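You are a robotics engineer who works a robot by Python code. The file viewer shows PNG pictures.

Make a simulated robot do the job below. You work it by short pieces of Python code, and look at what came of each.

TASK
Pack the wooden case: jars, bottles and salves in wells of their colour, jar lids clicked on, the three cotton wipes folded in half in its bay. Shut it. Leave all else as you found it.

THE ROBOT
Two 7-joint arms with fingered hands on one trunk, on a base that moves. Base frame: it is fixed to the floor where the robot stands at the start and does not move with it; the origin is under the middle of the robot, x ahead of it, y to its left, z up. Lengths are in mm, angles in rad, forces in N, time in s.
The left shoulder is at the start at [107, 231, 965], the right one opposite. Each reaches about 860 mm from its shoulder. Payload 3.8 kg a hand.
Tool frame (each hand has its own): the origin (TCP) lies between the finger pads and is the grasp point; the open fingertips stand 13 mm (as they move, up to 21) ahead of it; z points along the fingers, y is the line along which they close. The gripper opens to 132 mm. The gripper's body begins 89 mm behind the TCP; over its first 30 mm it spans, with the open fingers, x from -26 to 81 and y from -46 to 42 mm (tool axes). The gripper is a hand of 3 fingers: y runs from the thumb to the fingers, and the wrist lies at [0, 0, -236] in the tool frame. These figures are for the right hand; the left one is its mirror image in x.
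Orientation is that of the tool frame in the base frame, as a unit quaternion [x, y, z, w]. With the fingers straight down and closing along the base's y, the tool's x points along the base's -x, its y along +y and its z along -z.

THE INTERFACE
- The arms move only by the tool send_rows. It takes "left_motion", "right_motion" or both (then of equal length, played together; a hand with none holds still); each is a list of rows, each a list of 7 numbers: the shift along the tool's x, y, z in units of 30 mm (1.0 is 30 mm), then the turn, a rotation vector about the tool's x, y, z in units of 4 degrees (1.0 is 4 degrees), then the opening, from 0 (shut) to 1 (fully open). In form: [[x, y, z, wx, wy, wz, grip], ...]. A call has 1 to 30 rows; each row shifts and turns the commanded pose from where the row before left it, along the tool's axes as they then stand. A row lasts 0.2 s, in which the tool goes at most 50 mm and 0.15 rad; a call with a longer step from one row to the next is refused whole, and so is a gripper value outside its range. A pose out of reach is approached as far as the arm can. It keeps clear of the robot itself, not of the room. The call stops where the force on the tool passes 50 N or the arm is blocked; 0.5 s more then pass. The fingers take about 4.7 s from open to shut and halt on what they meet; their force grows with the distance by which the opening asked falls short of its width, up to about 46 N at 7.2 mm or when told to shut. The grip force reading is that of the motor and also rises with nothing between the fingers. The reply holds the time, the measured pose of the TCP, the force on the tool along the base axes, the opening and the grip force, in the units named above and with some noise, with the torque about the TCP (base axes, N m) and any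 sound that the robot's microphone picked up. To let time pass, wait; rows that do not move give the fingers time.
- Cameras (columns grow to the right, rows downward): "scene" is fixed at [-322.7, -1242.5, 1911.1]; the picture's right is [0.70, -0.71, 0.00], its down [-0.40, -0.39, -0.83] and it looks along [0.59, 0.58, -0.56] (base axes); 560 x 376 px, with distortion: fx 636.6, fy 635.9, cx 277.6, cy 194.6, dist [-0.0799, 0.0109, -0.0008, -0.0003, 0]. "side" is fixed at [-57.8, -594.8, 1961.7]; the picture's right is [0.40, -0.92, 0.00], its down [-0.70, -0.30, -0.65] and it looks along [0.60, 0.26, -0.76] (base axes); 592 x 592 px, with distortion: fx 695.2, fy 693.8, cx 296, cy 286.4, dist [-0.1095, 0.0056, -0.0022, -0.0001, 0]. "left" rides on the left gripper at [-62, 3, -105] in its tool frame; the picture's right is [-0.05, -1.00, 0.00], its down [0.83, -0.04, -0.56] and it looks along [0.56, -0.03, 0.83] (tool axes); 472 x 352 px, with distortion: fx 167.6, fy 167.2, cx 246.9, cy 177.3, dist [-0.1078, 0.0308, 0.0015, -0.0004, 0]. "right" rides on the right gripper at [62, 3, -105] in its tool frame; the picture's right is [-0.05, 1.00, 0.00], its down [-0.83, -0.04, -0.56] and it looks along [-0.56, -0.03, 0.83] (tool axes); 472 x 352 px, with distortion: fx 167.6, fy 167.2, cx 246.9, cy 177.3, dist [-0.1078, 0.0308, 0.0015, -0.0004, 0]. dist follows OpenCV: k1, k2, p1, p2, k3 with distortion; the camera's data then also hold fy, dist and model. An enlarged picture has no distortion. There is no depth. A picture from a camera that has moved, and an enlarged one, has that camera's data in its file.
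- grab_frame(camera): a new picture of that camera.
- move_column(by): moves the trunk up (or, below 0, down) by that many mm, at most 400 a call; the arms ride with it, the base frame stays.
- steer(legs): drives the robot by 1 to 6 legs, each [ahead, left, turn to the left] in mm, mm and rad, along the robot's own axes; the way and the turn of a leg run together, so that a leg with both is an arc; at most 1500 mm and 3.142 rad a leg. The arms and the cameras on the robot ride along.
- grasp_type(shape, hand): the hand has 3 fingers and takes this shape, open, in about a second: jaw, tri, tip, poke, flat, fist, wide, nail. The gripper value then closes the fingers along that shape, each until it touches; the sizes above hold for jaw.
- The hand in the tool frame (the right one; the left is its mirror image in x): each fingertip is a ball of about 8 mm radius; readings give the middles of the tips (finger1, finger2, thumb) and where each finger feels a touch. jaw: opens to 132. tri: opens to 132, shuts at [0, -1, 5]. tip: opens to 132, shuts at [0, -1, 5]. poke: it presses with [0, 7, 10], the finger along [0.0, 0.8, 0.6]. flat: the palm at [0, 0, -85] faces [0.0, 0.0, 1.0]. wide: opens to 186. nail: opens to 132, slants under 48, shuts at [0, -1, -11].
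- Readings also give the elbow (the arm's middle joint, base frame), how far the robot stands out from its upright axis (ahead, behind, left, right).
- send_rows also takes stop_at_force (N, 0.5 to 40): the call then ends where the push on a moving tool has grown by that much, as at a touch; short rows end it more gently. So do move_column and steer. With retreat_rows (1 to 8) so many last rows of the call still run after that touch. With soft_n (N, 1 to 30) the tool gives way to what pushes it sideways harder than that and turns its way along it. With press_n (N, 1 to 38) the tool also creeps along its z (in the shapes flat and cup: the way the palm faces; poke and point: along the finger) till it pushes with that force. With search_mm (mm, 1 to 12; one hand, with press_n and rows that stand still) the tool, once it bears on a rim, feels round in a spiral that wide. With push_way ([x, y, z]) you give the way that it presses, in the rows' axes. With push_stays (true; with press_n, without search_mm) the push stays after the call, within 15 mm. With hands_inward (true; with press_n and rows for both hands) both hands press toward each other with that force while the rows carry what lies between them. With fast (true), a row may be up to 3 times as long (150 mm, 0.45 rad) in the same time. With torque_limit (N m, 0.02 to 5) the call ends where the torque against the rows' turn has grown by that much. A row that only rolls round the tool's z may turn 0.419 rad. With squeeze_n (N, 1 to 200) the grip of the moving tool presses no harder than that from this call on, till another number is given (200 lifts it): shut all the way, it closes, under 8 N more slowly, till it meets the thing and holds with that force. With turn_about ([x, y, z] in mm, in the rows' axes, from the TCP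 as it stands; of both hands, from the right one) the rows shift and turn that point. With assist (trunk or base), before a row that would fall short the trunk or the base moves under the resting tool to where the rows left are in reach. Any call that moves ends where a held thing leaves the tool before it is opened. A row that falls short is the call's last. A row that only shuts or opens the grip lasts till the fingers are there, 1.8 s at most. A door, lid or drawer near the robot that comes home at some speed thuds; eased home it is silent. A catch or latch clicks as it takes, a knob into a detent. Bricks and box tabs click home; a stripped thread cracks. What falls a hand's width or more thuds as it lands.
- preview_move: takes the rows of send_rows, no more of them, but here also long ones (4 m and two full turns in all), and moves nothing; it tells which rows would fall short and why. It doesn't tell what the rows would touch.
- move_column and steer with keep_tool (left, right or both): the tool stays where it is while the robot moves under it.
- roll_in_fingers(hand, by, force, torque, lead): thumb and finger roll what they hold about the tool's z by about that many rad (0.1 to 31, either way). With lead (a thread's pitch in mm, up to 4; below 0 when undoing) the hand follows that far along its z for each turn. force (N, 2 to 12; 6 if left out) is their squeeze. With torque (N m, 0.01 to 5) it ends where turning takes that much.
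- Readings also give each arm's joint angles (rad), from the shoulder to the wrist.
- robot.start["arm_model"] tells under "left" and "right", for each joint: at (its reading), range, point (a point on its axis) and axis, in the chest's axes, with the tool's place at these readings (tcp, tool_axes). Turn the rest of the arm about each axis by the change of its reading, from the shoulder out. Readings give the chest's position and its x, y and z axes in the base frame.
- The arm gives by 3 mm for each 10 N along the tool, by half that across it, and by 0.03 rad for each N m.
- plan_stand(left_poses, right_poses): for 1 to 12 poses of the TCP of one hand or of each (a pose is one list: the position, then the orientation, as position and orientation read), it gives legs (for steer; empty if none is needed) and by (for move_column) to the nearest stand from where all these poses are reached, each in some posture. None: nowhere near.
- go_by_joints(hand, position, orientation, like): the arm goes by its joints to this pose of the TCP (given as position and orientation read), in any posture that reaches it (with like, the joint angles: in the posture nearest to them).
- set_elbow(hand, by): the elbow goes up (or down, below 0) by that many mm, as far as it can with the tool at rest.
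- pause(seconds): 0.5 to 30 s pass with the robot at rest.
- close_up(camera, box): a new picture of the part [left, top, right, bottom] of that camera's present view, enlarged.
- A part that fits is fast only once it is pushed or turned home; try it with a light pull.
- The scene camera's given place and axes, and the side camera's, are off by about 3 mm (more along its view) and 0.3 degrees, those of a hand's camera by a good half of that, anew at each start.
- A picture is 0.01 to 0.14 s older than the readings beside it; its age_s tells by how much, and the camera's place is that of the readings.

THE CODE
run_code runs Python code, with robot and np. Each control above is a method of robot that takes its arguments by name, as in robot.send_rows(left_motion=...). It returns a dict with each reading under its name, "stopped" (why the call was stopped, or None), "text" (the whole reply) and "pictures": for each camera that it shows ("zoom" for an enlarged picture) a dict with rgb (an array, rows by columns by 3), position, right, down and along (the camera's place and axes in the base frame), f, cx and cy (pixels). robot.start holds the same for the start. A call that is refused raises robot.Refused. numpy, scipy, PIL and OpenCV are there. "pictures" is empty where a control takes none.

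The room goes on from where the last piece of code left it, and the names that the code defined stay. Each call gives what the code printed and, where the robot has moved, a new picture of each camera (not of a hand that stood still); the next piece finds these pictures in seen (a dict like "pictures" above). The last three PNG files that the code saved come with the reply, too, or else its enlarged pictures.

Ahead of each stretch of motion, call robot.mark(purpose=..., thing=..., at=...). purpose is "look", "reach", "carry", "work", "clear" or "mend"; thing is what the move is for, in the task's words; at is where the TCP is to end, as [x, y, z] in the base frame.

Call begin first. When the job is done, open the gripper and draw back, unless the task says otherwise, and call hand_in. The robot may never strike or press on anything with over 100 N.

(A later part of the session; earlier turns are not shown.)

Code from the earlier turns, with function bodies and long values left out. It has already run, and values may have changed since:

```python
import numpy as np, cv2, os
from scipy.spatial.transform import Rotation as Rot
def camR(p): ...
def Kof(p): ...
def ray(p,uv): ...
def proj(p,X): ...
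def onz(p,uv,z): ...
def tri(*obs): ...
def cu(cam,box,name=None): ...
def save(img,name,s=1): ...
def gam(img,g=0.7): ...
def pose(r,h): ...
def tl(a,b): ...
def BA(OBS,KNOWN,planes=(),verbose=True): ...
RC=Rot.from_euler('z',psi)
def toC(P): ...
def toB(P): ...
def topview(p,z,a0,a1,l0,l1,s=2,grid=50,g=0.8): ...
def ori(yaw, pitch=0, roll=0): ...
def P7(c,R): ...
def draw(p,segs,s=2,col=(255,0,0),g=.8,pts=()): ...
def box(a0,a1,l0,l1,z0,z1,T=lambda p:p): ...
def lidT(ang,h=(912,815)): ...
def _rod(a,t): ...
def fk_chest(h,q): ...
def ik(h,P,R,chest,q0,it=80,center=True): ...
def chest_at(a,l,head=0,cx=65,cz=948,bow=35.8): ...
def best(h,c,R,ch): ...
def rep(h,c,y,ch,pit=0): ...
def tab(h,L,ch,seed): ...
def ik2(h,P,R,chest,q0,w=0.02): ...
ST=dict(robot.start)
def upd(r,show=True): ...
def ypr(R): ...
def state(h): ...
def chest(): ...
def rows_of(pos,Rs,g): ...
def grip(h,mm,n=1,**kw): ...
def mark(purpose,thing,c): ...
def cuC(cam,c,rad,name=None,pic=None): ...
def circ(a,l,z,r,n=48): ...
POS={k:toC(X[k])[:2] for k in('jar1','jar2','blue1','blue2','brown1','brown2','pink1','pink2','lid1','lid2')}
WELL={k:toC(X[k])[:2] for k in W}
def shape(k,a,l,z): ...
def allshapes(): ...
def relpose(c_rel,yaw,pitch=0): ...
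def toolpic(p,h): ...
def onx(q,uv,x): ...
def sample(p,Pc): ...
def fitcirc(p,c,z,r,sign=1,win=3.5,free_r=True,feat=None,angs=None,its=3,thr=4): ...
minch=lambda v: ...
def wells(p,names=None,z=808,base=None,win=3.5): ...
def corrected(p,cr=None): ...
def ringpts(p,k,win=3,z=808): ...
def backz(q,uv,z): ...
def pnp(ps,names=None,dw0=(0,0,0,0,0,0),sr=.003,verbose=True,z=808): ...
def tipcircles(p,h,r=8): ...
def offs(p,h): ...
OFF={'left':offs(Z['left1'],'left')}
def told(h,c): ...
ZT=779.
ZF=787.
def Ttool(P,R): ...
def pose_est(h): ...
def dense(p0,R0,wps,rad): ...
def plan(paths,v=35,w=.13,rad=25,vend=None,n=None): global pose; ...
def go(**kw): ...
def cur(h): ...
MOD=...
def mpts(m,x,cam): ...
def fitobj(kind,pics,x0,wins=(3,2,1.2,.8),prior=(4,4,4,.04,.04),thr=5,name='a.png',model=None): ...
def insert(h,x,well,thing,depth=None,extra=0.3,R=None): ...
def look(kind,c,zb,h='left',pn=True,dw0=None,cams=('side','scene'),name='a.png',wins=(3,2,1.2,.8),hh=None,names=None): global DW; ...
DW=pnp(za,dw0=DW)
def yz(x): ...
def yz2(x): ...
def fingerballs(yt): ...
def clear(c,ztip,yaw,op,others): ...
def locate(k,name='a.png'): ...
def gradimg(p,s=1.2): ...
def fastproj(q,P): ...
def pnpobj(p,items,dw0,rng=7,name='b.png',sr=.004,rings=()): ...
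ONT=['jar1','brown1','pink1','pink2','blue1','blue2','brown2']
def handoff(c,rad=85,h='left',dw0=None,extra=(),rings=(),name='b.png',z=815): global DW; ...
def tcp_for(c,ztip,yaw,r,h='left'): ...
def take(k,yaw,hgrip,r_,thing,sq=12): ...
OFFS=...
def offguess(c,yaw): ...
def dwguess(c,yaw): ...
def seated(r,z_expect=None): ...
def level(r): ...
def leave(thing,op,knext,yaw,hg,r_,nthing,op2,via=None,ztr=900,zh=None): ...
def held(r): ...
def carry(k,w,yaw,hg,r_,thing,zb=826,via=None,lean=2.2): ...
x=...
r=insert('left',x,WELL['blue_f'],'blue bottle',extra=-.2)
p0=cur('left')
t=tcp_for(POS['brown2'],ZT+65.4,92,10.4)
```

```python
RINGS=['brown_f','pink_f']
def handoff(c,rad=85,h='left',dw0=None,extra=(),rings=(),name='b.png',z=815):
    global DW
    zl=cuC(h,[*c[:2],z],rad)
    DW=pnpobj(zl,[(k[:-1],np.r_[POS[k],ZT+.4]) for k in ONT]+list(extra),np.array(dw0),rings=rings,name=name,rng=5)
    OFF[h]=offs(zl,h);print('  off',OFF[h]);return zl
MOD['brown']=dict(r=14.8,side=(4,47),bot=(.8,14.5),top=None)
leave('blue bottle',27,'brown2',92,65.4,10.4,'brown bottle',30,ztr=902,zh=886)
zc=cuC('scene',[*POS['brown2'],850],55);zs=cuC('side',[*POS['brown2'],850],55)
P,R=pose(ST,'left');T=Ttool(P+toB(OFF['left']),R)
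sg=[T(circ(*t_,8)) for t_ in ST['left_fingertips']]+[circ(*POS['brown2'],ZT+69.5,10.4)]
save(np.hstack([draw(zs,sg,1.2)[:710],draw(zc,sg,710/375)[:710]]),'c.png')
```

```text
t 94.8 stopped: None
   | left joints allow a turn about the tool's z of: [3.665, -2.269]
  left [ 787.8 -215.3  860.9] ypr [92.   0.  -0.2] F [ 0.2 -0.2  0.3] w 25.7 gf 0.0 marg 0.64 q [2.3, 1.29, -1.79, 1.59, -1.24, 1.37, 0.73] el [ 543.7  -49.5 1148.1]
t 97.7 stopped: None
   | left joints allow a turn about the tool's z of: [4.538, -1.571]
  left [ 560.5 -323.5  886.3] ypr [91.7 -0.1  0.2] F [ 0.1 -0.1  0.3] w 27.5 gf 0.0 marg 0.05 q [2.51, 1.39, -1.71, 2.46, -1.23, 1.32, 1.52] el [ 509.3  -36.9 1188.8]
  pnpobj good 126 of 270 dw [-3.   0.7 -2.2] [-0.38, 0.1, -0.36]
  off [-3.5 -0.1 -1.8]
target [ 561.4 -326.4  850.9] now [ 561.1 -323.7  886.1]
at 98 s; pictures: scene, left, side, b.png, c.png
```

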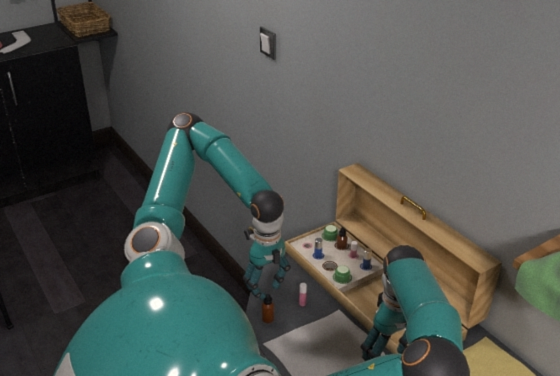

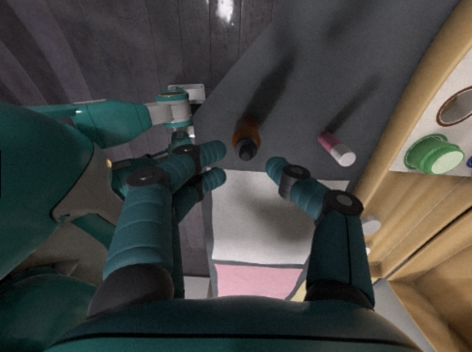

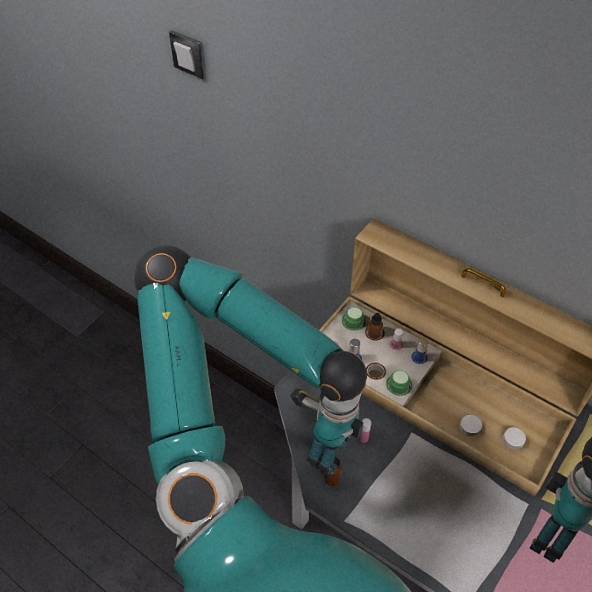

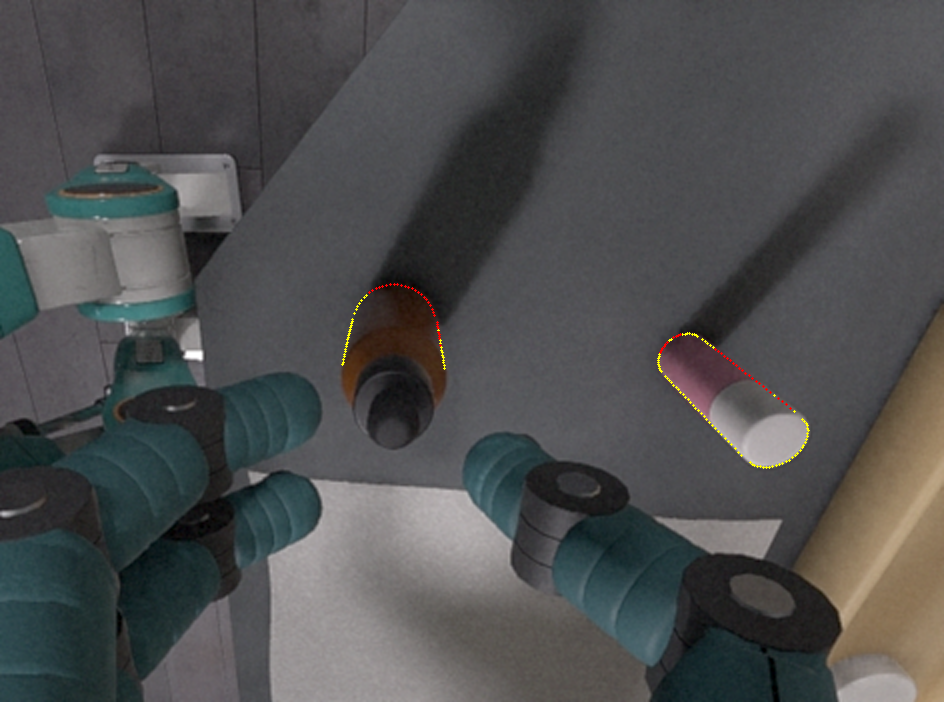

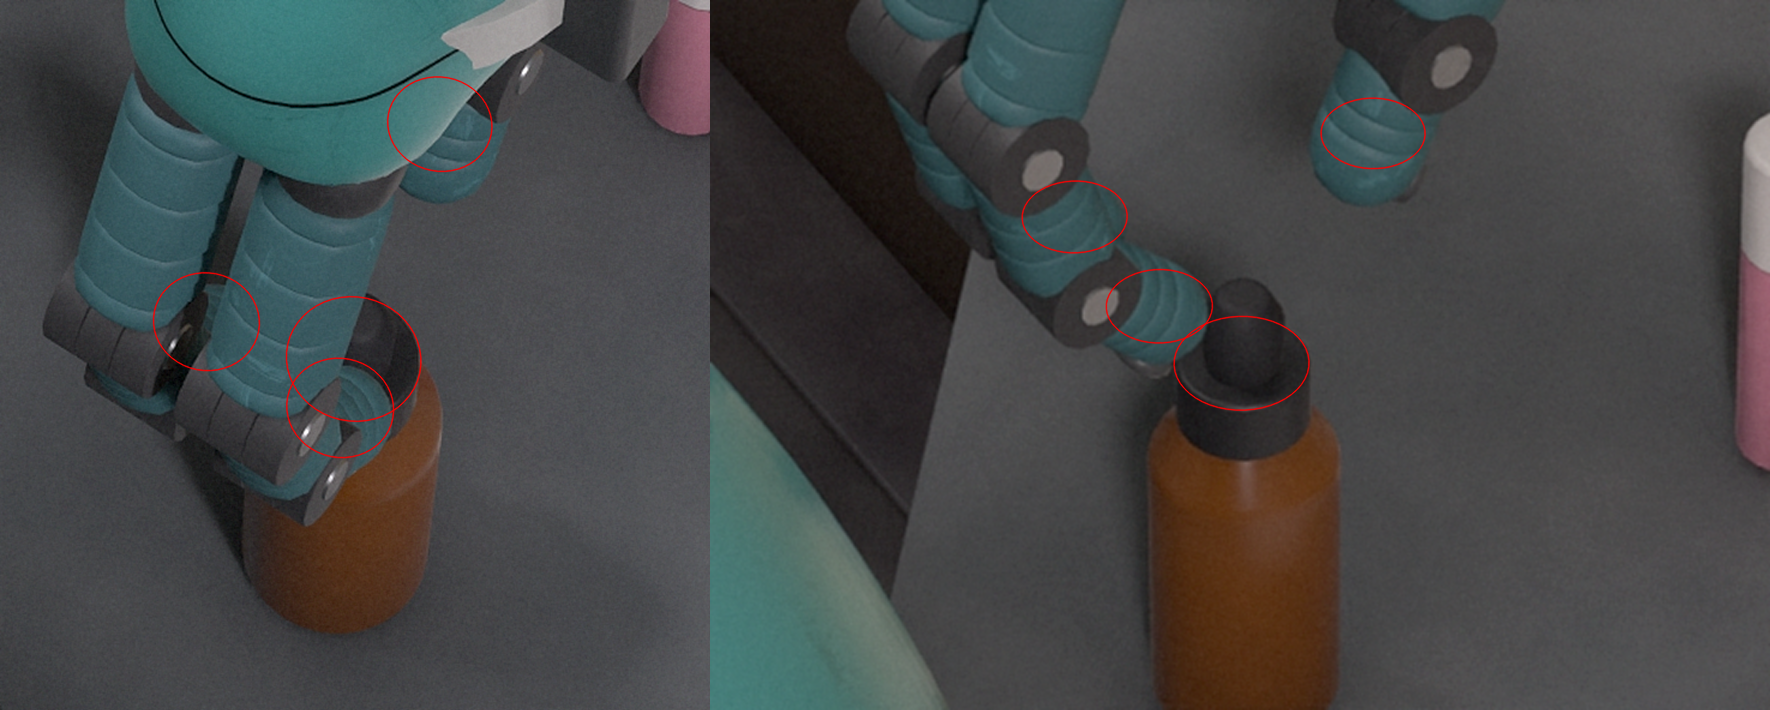

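```python
OFFS.append((list(POS['brown2']),92,list(OFF['left'])))
r=take('brown2',92,66,10.4,'brown bottle',sq=12)
if held(r) and level(r):
    x=carry('brown2','brown_f',92,66,10.4,'brown bottle',zb=827,via=[660,-275,92],lean=.5)
```

```text
at grip F [ 0.2 -0.6 -0.1] None None
t 101.0 stopped: None
   | left joints allow a turn about the tool's z of: [4.538, -1.396]
  left [ 561.5 -326.1  851.5] ypr [91.7 -0.1  0.2] F [-0.1 -0.4  0. ] w 9.9 gf 9.7 marg 0.04 q [2.46, 1.34, -1.78, 2.48, -1.34, 1.24, 1.57] el [ 524.4  -44.5 1179.1]
     left_touch [[-8.9, 8.8, 6.2], [5.9, 6.4, 4.5], [-0.6, -8.3, 3.9]]
  tips [[-11.7, 14.1, 6.3], [12.1, 8.8, 4.9], [0.0, -16.4, 4.2]]
t 103.9 stopped: None
   | left joints allow a turn about the tool's z of: [3.84, -2.269]
  left [ 789.1 -267.8  886.3] ypr [92.   0.1 -0.1] F [ 0.1 -0.2 -0.5] w 10.0 gf 12.4 marg 0.60 q [2.35, 1.19, -1.76, 1.58, -1.22, 1.41, 0.83] el [ 561.2  -76.4 1160.1]
     left_touch [[-9.2, 9.9, 6.1], [7.2, 5.4, 5.8], [-1.2, -9.0, 3.9]]
pnp [('brown_b', 41), ('pink_b', 46), ('blue_b', 22), ('blue_f', 44), ('brown_f', 38), ('green_f', 18)] dw [-0.8 -3.2 -3.5] [-0.39, 0.26, -0.41] med 0.06
  off [-1.7 -4.  -3.1]
    left good 53 of 72;    side good 61 of 72;    scene good 67 of 72;
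  fit [ 787.  -274.1  813. ] tilt deg [-1.2  3. ]
to well [-1.6  1.4]
at 104 s; pictures: scene, left, side, a.png
```

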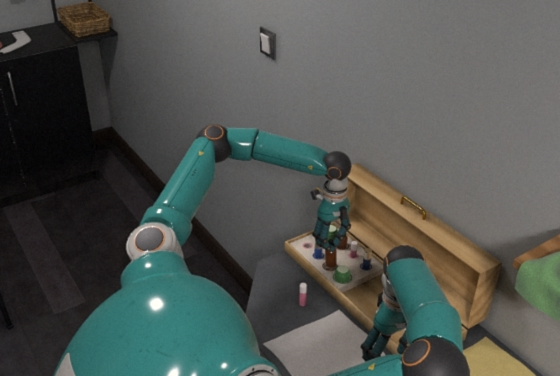

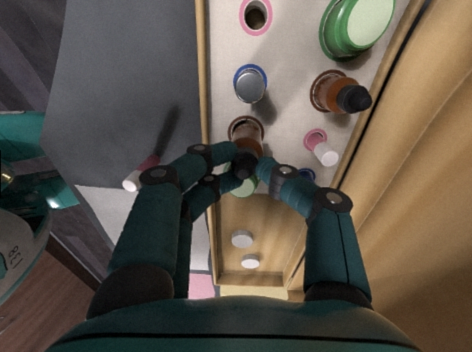

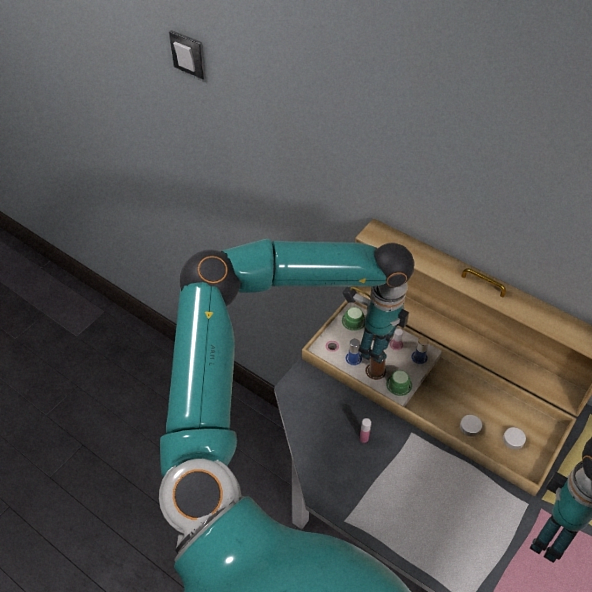

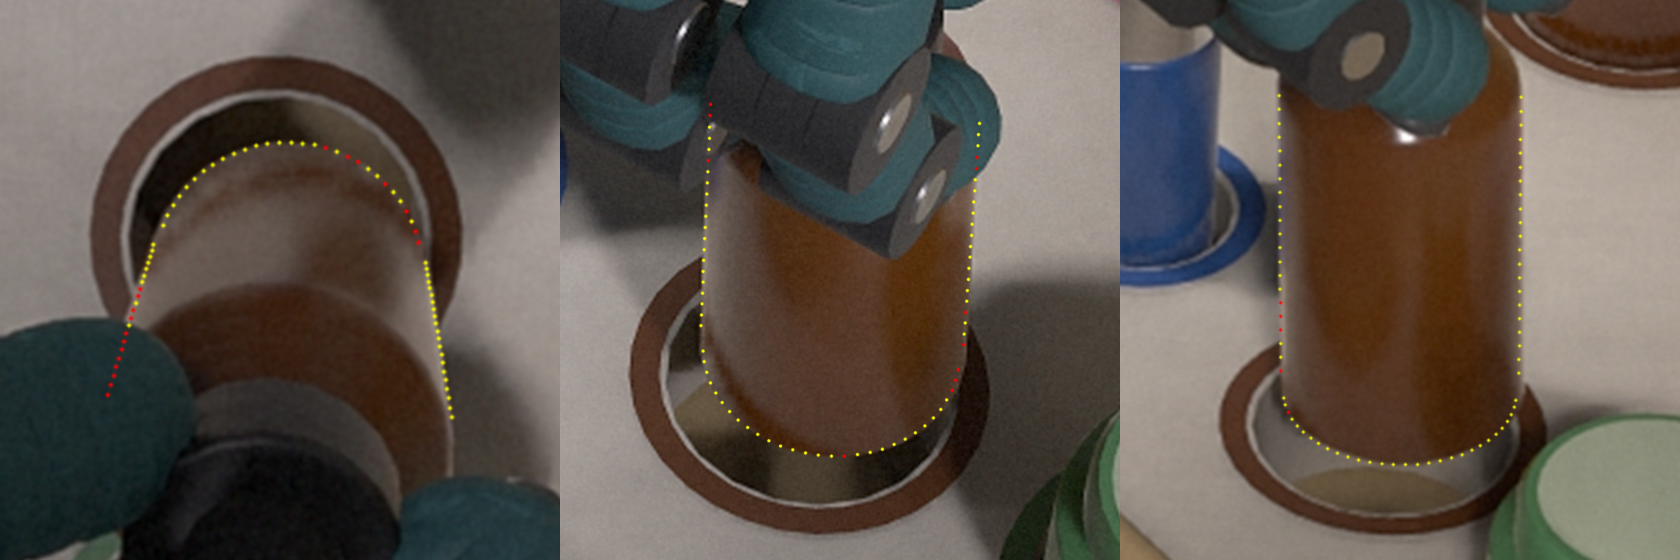

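```python
def insert2(x,well,thing,extra=-.1,h='left'):
    p0=cur(h);R0=pose_est(h)[1];Rc=Rot.from_rotvec([x[4],-x[3],0]);arm=p0+OFF[h]-x[:3]
    top=np.r_[well,810.]+Rc.apply(arm)-OFF[h];R1=RC*Rc*RC.inv()*R0;t=top-[0,0,810-ZF+extra];mark('carry',thing,t)
    return go(**{h:[(top,R1),(top-[0,0,4.5],None),(t,None)]},v=[2.5,2.5,4],rad=0,stop_at_force=5)
r=insert2(x,WELL['brown_f'],'brown bottle')
RINGS=['pink_f','green_f']
if seated(r):
    leave('brown bottle',27,'pink1',92,57,8.3,'pink salve',26,ztr=902)
```

```text
t 106.4 stopped: None
   | left joints allow a turn about the tool's z of: [3.84, -2.443]
  left [ 789.5 -270.4  861.4] ypr [92.1 -1.   2.8] F [ 1.1 -0.2  1.8] w 9.7 gf 11.9 marg 0.60 q [2.32, 1.14, -1.78, 1.57, -1.25, 1.4, 0.86] el [ 573.2  -88.  1150.9]
     left_touch [[-9.1, 10.8, 6.0], [6.1, 6.5, 5.1], [-0.3, -9.2, 3.6]]
t 107.8 stopped: None
   | left joints allow a turn about the tool's z of: [3.84, -2.443]
  left [ 789.2 -270.5  860.3] ypr [92.1 -1.   2.8] F [ 0.5 -0.3 -0.1] w 25.8 gf 0.1 marg 0.60 q [2.32, 1.14, -1.78, 1.57, -1.25, 1.4, 0.86] el [ 573.2  -88.  1150.9]
t 110.3 stopped: None
   | left joints allow a turn about the tool's z of: [4.189, -1.745]
  left [ 664.7 -326.3  874.3] ypr [92.2 -0.3  0.2] F [-0.  -0.3  0.1] w 24.8 gf 0.0 marg 0.42 q [2.44, 1.26, -1.77, 2.09, -1.25, 1.32, 1.26] el [ 541.9  -63.4 1178.2]
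  pnpobj good 104 of 198 dw [-2.3 -0.9 -2.3] [-0.6, 0.36, -0.47]
  off [-3.4 -2.1 -1.7]
target [ 664.6 -326.7  842.4] now [ 664.9 -326.2  873.7]
at 110 s; pictures: scene, left, side, b.png
```

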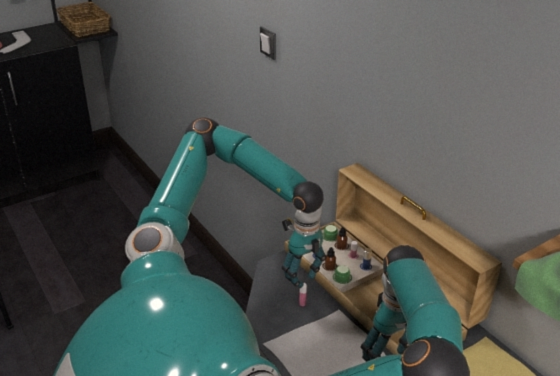

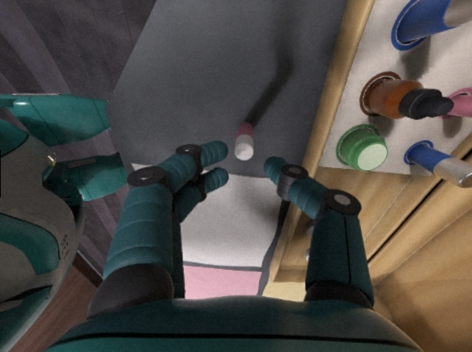

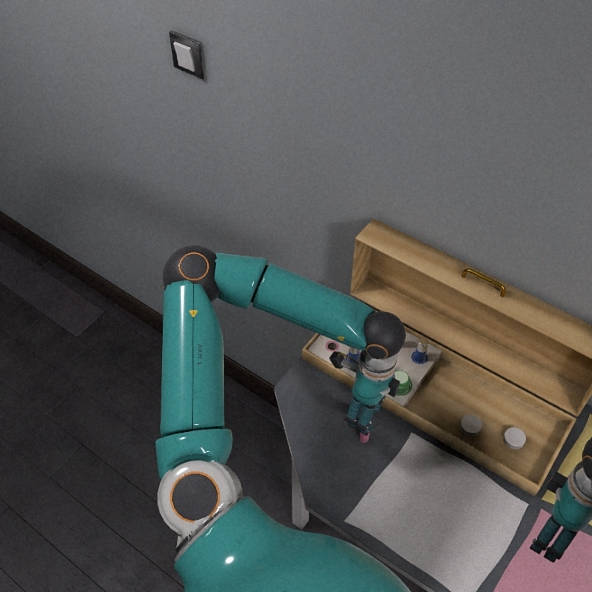

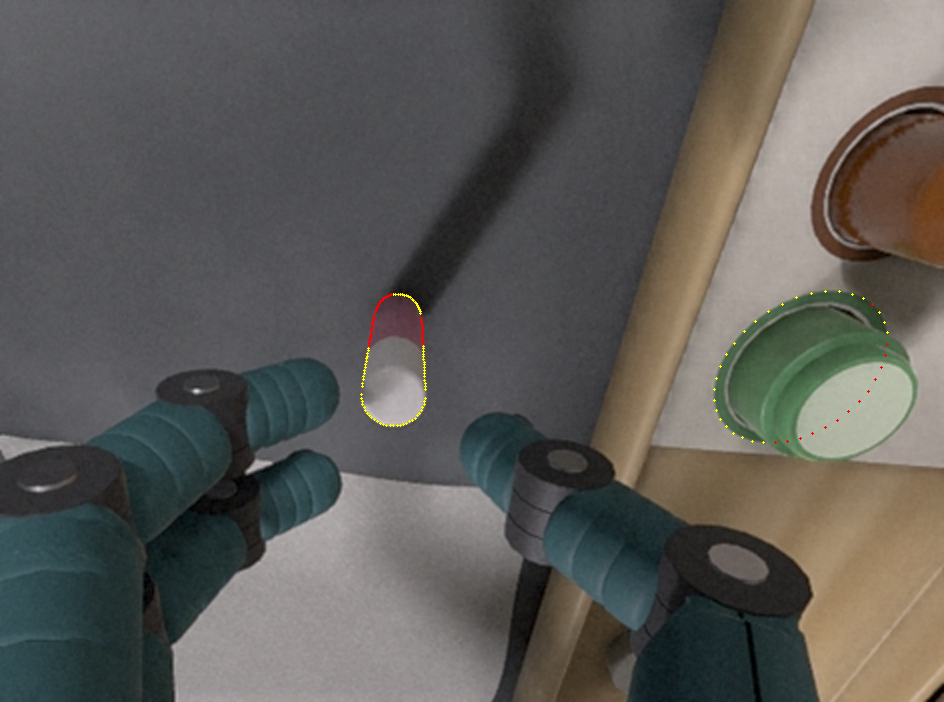

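```python
OFFS.append((list(POS['pink1']),92,list(OFF['left'])))
r=take('pink1',92,57,8.3,'pink salve',sq=8)
if held(r) and level(r):
    x=carry('pink1','pink_f',92,57,8.3,'pink salve',zb=829,via=[730,-178,92],lean=1)
```

```text
at grip F [ 0.2 -0.7  0.5] None None
t 113.8 stopped: None
   | left joints allow a turn about the tool's z of: [4.189, -1.745]
  left [ 664.7 -326.9  842.5] ypr [91.7  0.2  0. ] F [ 0.2 -0.5  0.3] w 4.9 gf 7.0 marg 0.40 q [2.38, 1.25, -1.79, 2.12, -1.33, 1.25, 1.29] el [ 549.2  -63.8 1164. ]
     left_touch [[-8.2, 10.1, 6.3], [5.0, 5.5, 4.4], [-2.3, -3.3, 4.9]]
  tips [[-11.8, 15.7, 6.0], [12.2, 7.0, 5.0], [0.2, -11.3, 5.1]]
t 116.7 stopped: None
   | left joints allow a turn about the tool's z of: [3.491, -2.443]
  left [ 789.2 -164.8  877.3] ypr [92.  -0.1 -0.2] F [ 0.1 -0.7 -0.1] w 3.2 gf 8.1 marg 0.59 q [2.31, 1.38, -1.8, 1.54, -1.23, 1.42, 0.6] el [ 524.2  -30.4 1150.1]
     left_touch [[-9.1, 10.3, 6.5], [6.0, 6.3, 3.8], [-1.2, -3.9, 5.6]]
pnp [('green_b', 41), ('brown_b', 25), ('pink_b', 16), ('blue_b', 35), ('pink_f', 48), ('blue_f', 22), ('brown_f', 27), ('green_f', 28)] dw [ 0.9 -3.4 -2.6] [-0.29, 0.31, -0.4] med 0.08
  off [-0.1 -4.  -2.4]
    left good 99 of 118;    side good 67 of 118;    scene good 87 of 118;
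  fit [ 786.  -170.2  814.1] tilt deg [-2.6  2.5]
to well [-0.7  1.7]
at 117 s; pictures: scene, left, side, a.png
```

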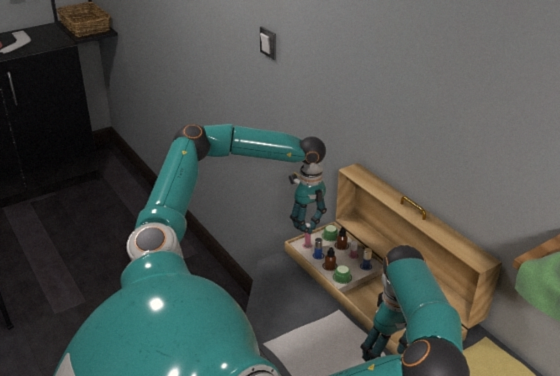

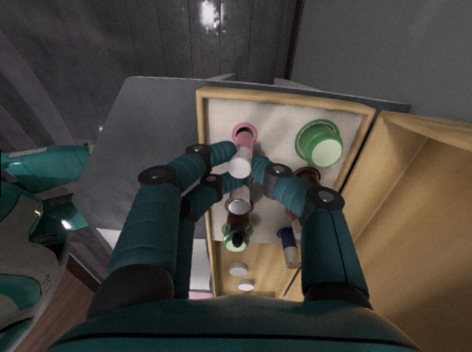

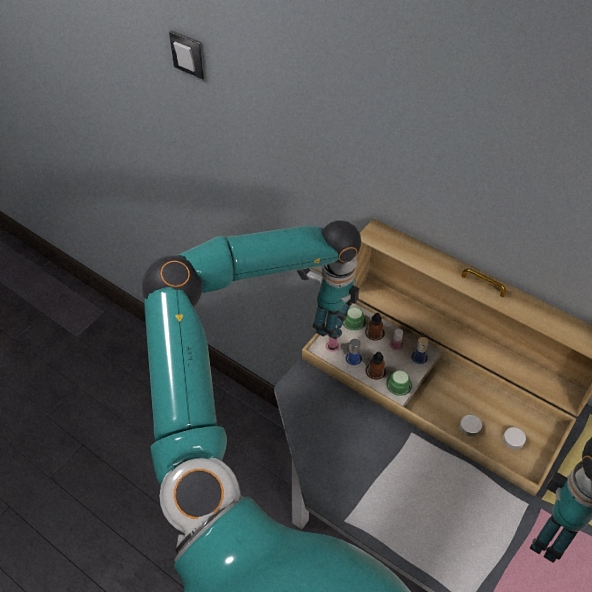

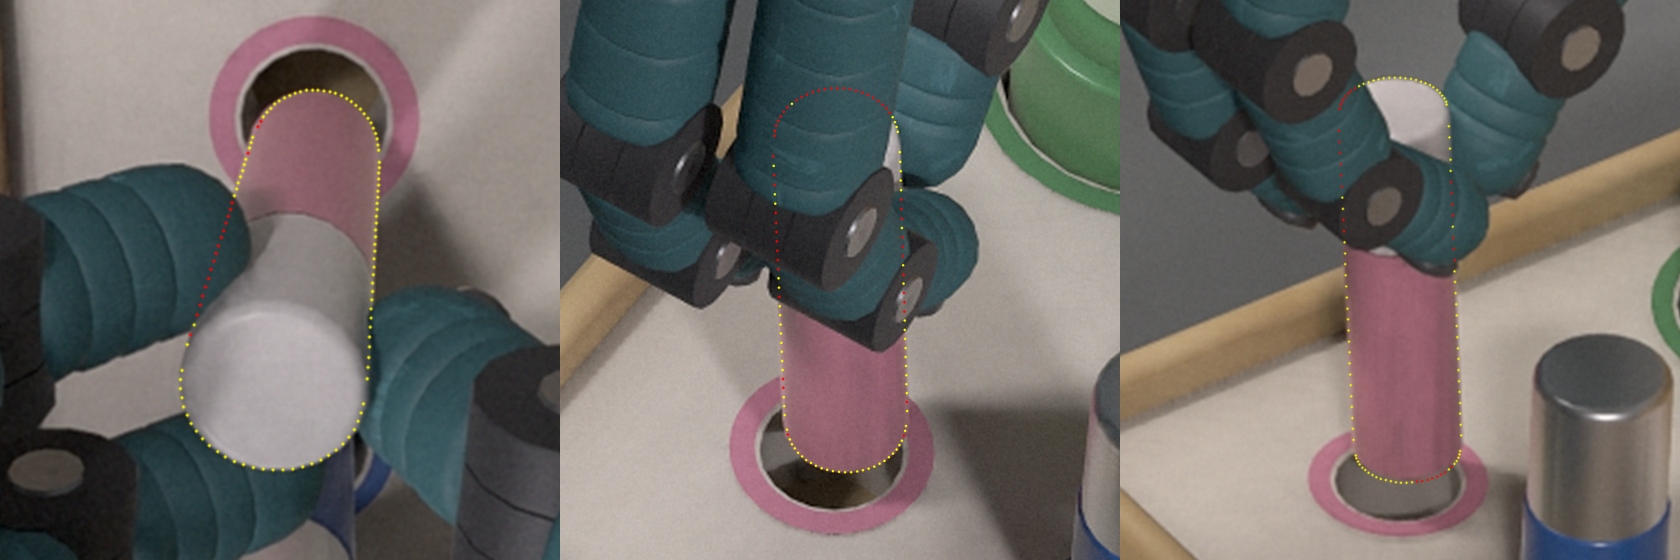

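```python
r=insert2(x,WELL['pink_f'],'pink salve',extra=-.3)
if seated(r):
    p0=cur('left');R0=pose_est('left')[1];mark('clear','pink salve',[p0[0],p0[1],900])
    r=grip('left',21)
    OFFS.append((list(POS['lid1']),165,[-6,-4.5,-5.]))
    OFF['left']=offguess(POS['lid1'],165);t=tcp_for(POS['lid1'],796.5,165,20.5);mark('reach','jar lid',t)
    r=go(left=[([p0[0],p0[1],905],R0),([t[0],-385,905],ori(140)),([t[0],t[1],875],ori(165)),([t[0],t[1],835],None)],v=[18,34,30,14],rad=[10,40,22],gl=50,gfrom=1)
    zl=cuC('left',[805,-450,800],115)
    DW=pnpobj(zl,[('lid',np.r_[POS[k],ZF]) for k in('lid1','lid2')],dwguess(POS['lid1'],165),rings=['green_f','blue_b'],rng=5);OFF['left']=offs(zl,'left');print(OFF)
    print('target',tcp_for(POS['lid1'],796.5,165,20.5),'now',cur('left'))
```

```text
t 119.0 stopped: None
   | left joints allow a turn about the tool's z of: [3.491, -2.443]
  left [ 790.8 -165.9  851.8] ypr [92.  -2.7  2.4] F [ 0.5 -0.1  2.5] w 2.7 gf 7.5 marg 0.59 q [2.27, 1.32, -1.81, 1.5, -1.25, 1.42, 0.6] el [ 540.2  -42.2 1141.1]
     left_touch [[-9.2, 11.1, 5.5], [5.3, 5.1, 5.6], [-2.2, -4.5, 4.8]]
t 120.2 stopped: None
   | left joints allow a turn about the tool's z of: [3.491, -2.443]
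  left [ 790.8 -165.8  850.7] ypr [92.  -2.8  2.3] F [ 0.2 -0.2 -0.2] w 21.9 gf 0.1 marg 0.59 q [2.27, 1.32, -1.82, 1.5, -1.25, 1.42, 0.6] el [ 540.3  -42.2 1140.2]
t 124.3 stopped: None
   | left joints allow a turn about the tool's z of: [5.411, -1.047]
  left [ 800.2 -476.8  834.9] ypr [164.7   0.    0.1] F [ 0.1 -0.6  0. ] w 50.3 gf 0.1 marg 0.56 q [2.4, 0.62, -1.88, 1.28, -1.07, 1.25, 2.3] el [ 622.5 -250.3 1152.1]
  pnpobj good 111 of 216 dw [-7.2 -3.4 -3.9] [-0.58, 0.92, -0.46]
{'left': array([-9. , -5. , -4.7])}
target [ 803.6 -476.4  805.9] now [ 800.5 -476.8  835. ]
at 124 s; pictures: scene, left, side, b.png
```

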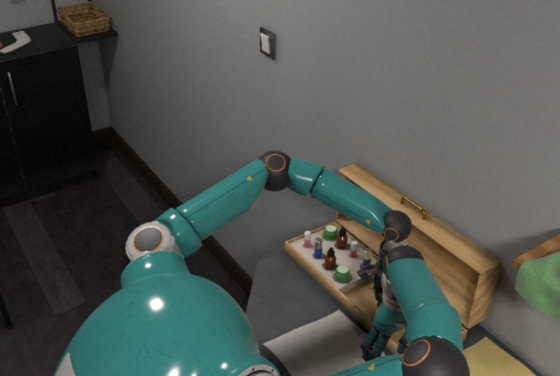

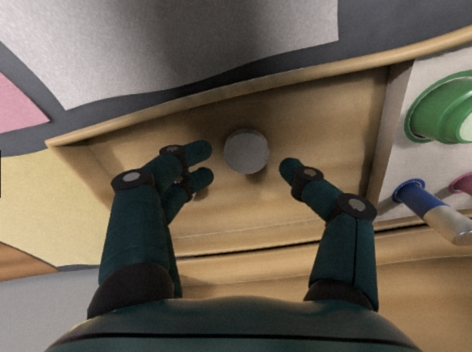

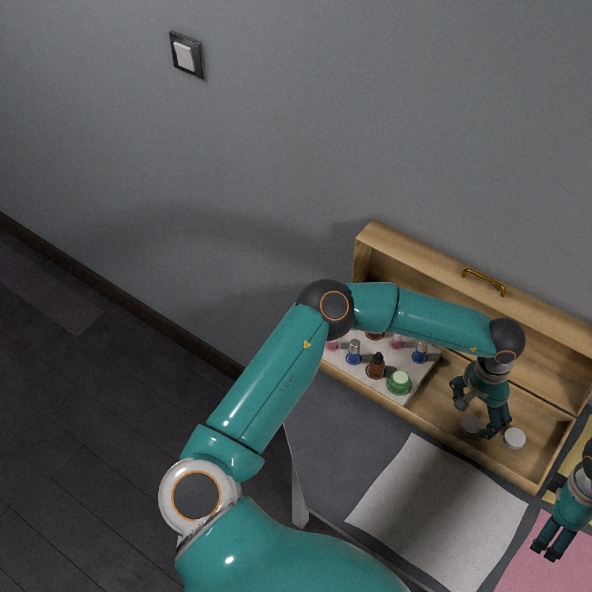

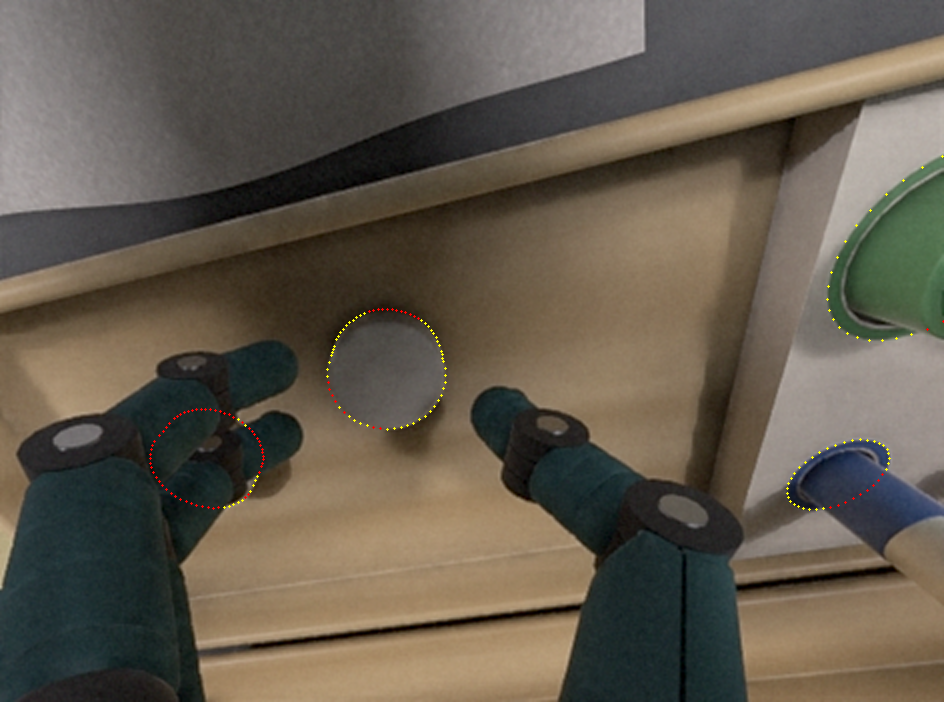

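```python
OFFS[-1]=(list(POS['lid1']),165,list(OFF['left']))
r=take('lid1',165,796.5-ZT,20.5,'jar lid',sq=18)
x=look('lid',POS['lid1'],ZF,pn=False,cams=('side',))
```

```text
at grip F [ 0.1 -0.2  3. ] [[-7.3, 32.9, 15.0], None, [4.6, -37.8, 14.1]] None
t 127.1 stopped: None
   | left joints allow a turn about the tool's z of: [5.236, -1.047]
  left [ 803.6 -475.7  807.3] ypr [165.2   0.2   0.2] F [0.4 0.4 3. ] w 33.8 gf 18.2 marg 0.61 q [2.36, 0.6, -1.9, 1.26, -1.1, 1.21, 2.31] el [ 627.2 -253.2 1137.2]
     left_touch [[-9.2, 17.2, 5.4], [10.2, 16.7, 4.3], [-0.3, -22.0, 4.6]]
  tips [[-12.2, 21.3, 5.0], [11.6, 22.0, 4.7], [0.5, -27.2, 3.8]]
    left good 53 of 68;    side good 43 of 68;
  fit [ 796.1 -480.7  786.6] tilt deg [2.4 0.3]
at 127 s; pictures: scene, left, side, a.png
```

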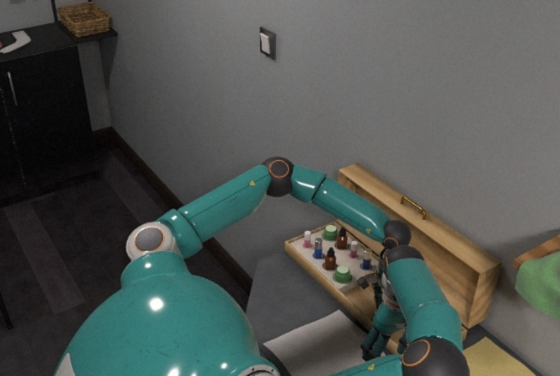

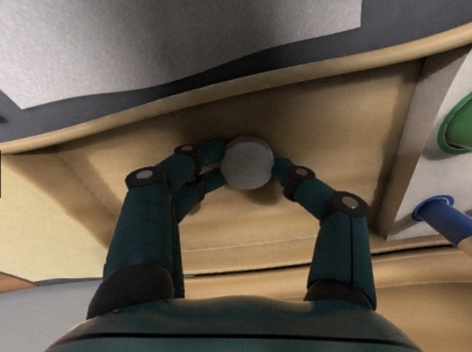

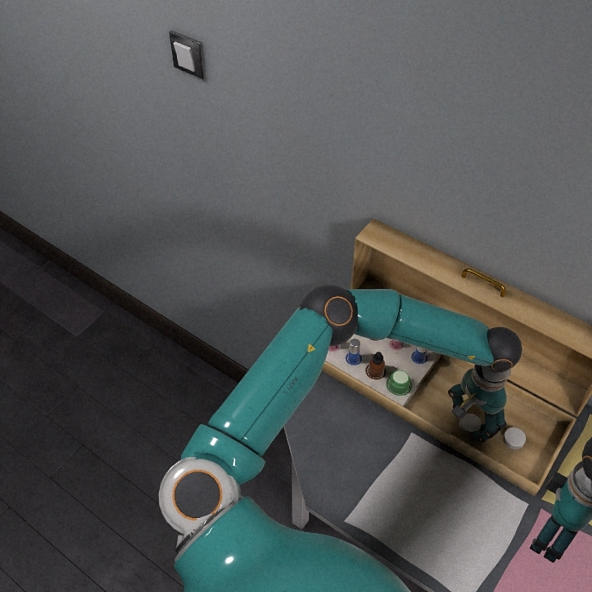

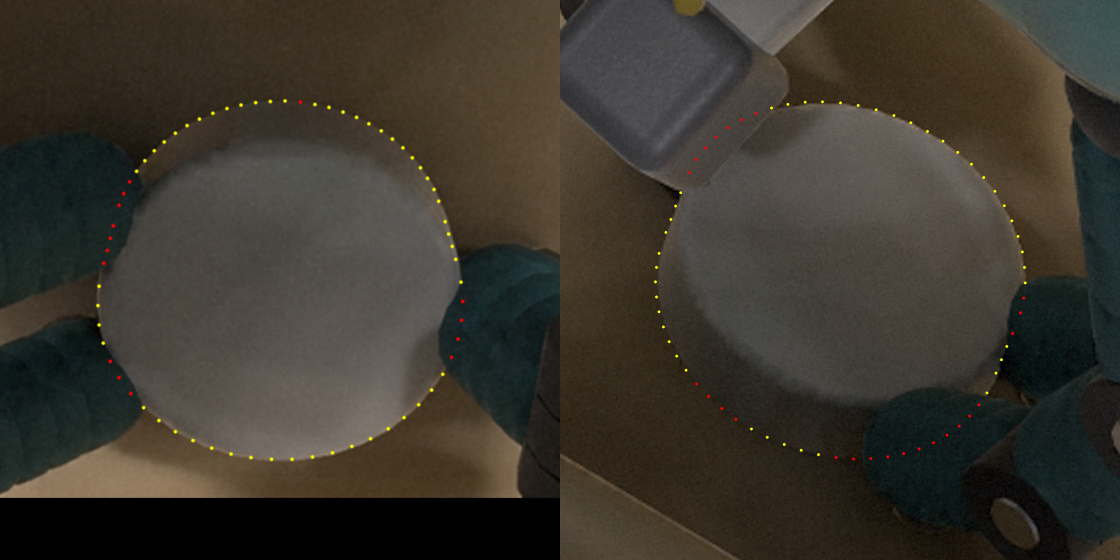

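```python
JT={}
for w in('green_b','green_f'):
    for cm in('scene','side'):
        z_=cuC(cm,[*WELL[w],830],35);o=fitcirc(z_,WELL[w],835.7,14.65,sign=-1,feat=minch,free_r=False);print(w,cm,o)
        if cm=='scene': JT[w]=o[0]
LH=cur('left')[2]+OFF['left'][2]-ZF;print(LH)
def carrylid(w,yaw,off,inhand,wp0):
    OFF['left']=np.array(off);t=told('left',np.r_[JT[w],841.5+LH]-toC(ori(yaw).apply([*inhand,0])));mark('carry','jar lid',t-[0,0,15]);print(t)
    r=go(left=wp0(t)+[(t,ori(yaw))],v=[20]+[32]*(len(wp0(t))-2)+[14,8],rad=[15]+[35]*(len(wp0(t))-3)+[14,6])
    return r
p0=cur('left');R0=pose_est('left')[1]
r=carrylid('green_b',105,[-.5,-5,-4.5],[.3,-1.2],lambda t:[([p0[0],p0[1],908],R0),([835,-300,908],ori(125)),([t[0]-9,t[1],908],ori(105)),([t[0]-5,t[1],t[2]+8],None)])
x=look('lid',JT['green_b'],841.5,dw0=[.6,-4.2,-4.5,-.006,.006,-.007]);print('to jar',JT['green_b']-x[:2])
```

```text
green_b scene (array([ 865.4, -169.3]), 14.65, 90, 0.18522107172669067)
green_b side (array([ 864.6, -169.3]), 14.65, 17, 0.6368383671800713)
green_f scene (array([ 784.7, -327. ]), 14.65, 90, 0.19614867507570466)
green_f side (array([ 784.6, -326.9]), 14.65, 90, 0.1008377566572296)
14.549092857647452
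[ 864.7 -164.3  860.5]
t 131.7 stopped: None
   | left joints allow a turn about the tool's z of: [3.665, -2.443]
  left [ 864.6 -164.9  859.7] ypr [105.3  -0.   -0.3] F [ 0.1 -0.7 -0.1] w 33.8 gf 18.3 marg 0.58 q [2.23, 1.14, -1.8, 1.1, -1.18, 1.42, 0.63] el [ 578.7  -84.9 1128. ]
     left_touch [[-8.7, 17.3, 5.5], [10.0, 16.8, 4.7], [0.2, -20.7, 3.8]]
pnp [('green_b', 33), ('pink_b', 20), ('blue_b', 27), ('pink_f', 42), ('blue_f', 22)] dw [ 0.4 -3.7 -4.9] [-0.4, 0.31, -0.38] med 0.06
  off [-0.5 -4.5 -4.6]
    left good 59 of 68;    side good 28 of 68;    scene good 35 of 68;
  fit [ 863.9 -171.   839.8] tilt deg [-0.   3.1]
to jar [1.5 1.7]
at 132 s; pictures: scene, left, side, a.png
```

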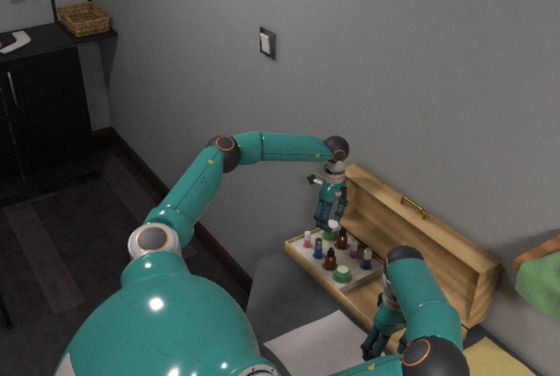

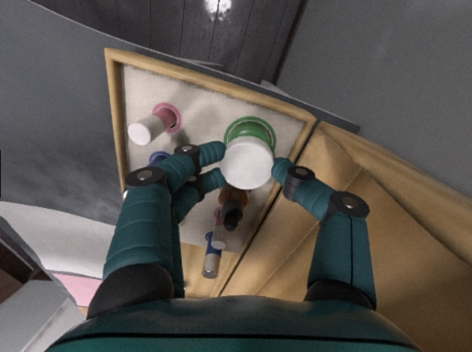

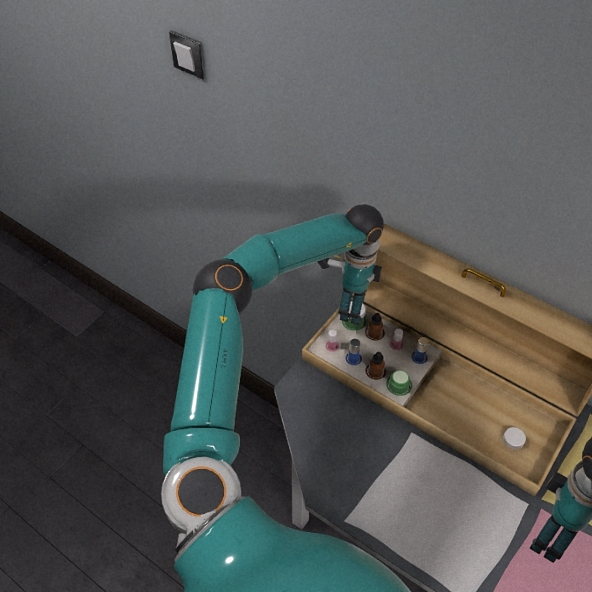

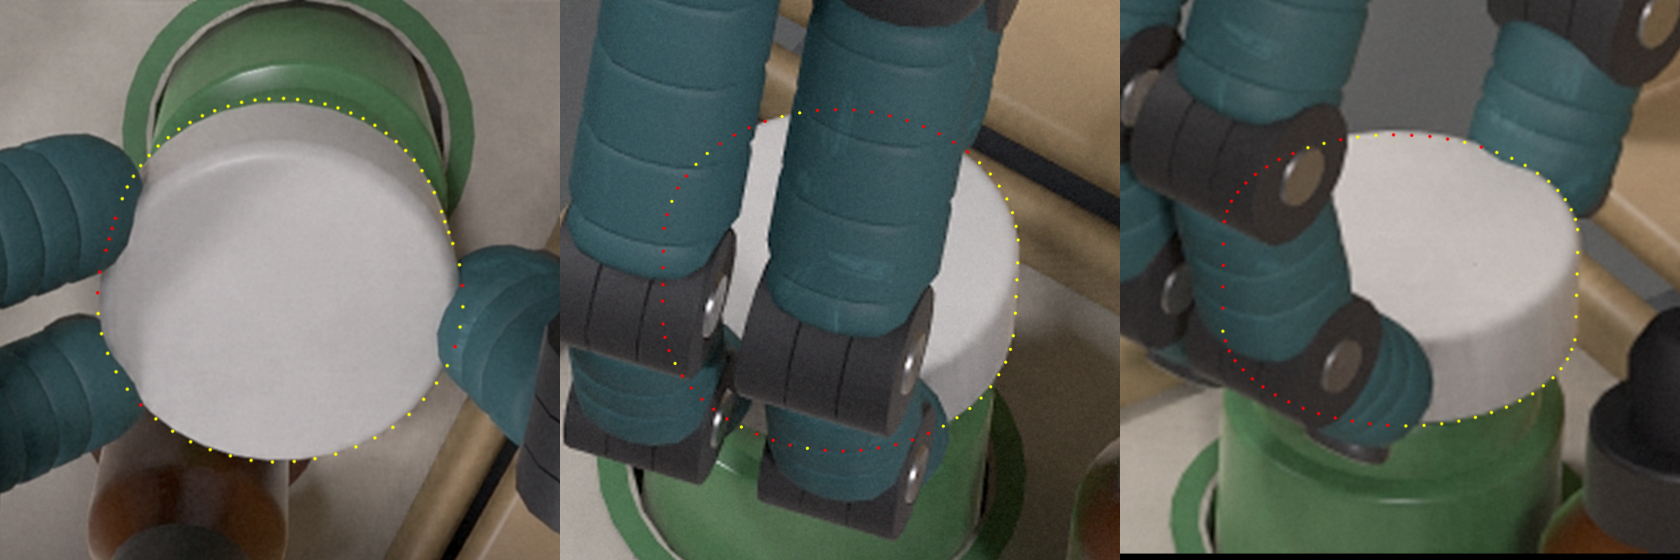

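```python
ps=look.ps
zs=cuC('side',[*POS['lid2'],795],32)
print('top far',fitcirc(zs,POS['lid2'],800,20.3,sign=-1,feat=minch,angs=np.arange(-80,85,2)))
print('bot near',fitcirc(zs,POS['lid2'],787,20.3,sign=-1,feat=minch,angs=np.arange(105,265,2)))
for m in(dict(r=20.5,side=(2,11),bot=(0,20.5),top=(13,20.5,'far')),dict(r=20.4,side=(2,11),bot=(0,20.3),top=(13.2,20.0,'far')),dict(r=20.5,side=(2,11),bot=(0,20.4),top=(13.6,20.2,'far'))):
    x=fitobj('lid',ps,[864.3,-170.3,840],prior=(4,4,4,.002,.002),model=m,wins=(1.5,1,.8))
zl=cuC('left',[*JT['green_b'],835],38);zl['dw']=DW
save(draw(zl,[circ(*JT['green_b'],826.5,19.8),circ(*WELL['green_b'],808,25.4),circ(*x[:2],x[2],20.4),circ(*x[:2],x[2]+13.4,20.2)],2.5),'b.png')
```

```text
top far (array([ 817.3, -564.1]), np.float64(20.388547695014985), 83, 0.0027399130724639065)
bot near (array([ 818.3, -564. ]), np.float64(20.498855280584944), 71, 0.004800369791144732)
    left good 53 of 68;    side good 30 of 68;    scene good 25 of 68;
  fit [ 863.9 -170.8  839.8] tilt deg [0. 0.]
    left good 57 of 68;    side good 33 of 68;    scene good 27 of 68;
  fit [ 864.  -170.8  839.9] tilt deg [0. 0.]
    left good 57 of 68;    side good 29 of 68;    scene good 27 of 68;
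  fit [ 864.  -170.9  839.4] tilt deg [0. 0.]
at 132 s; pictures: a.png, b.png
```

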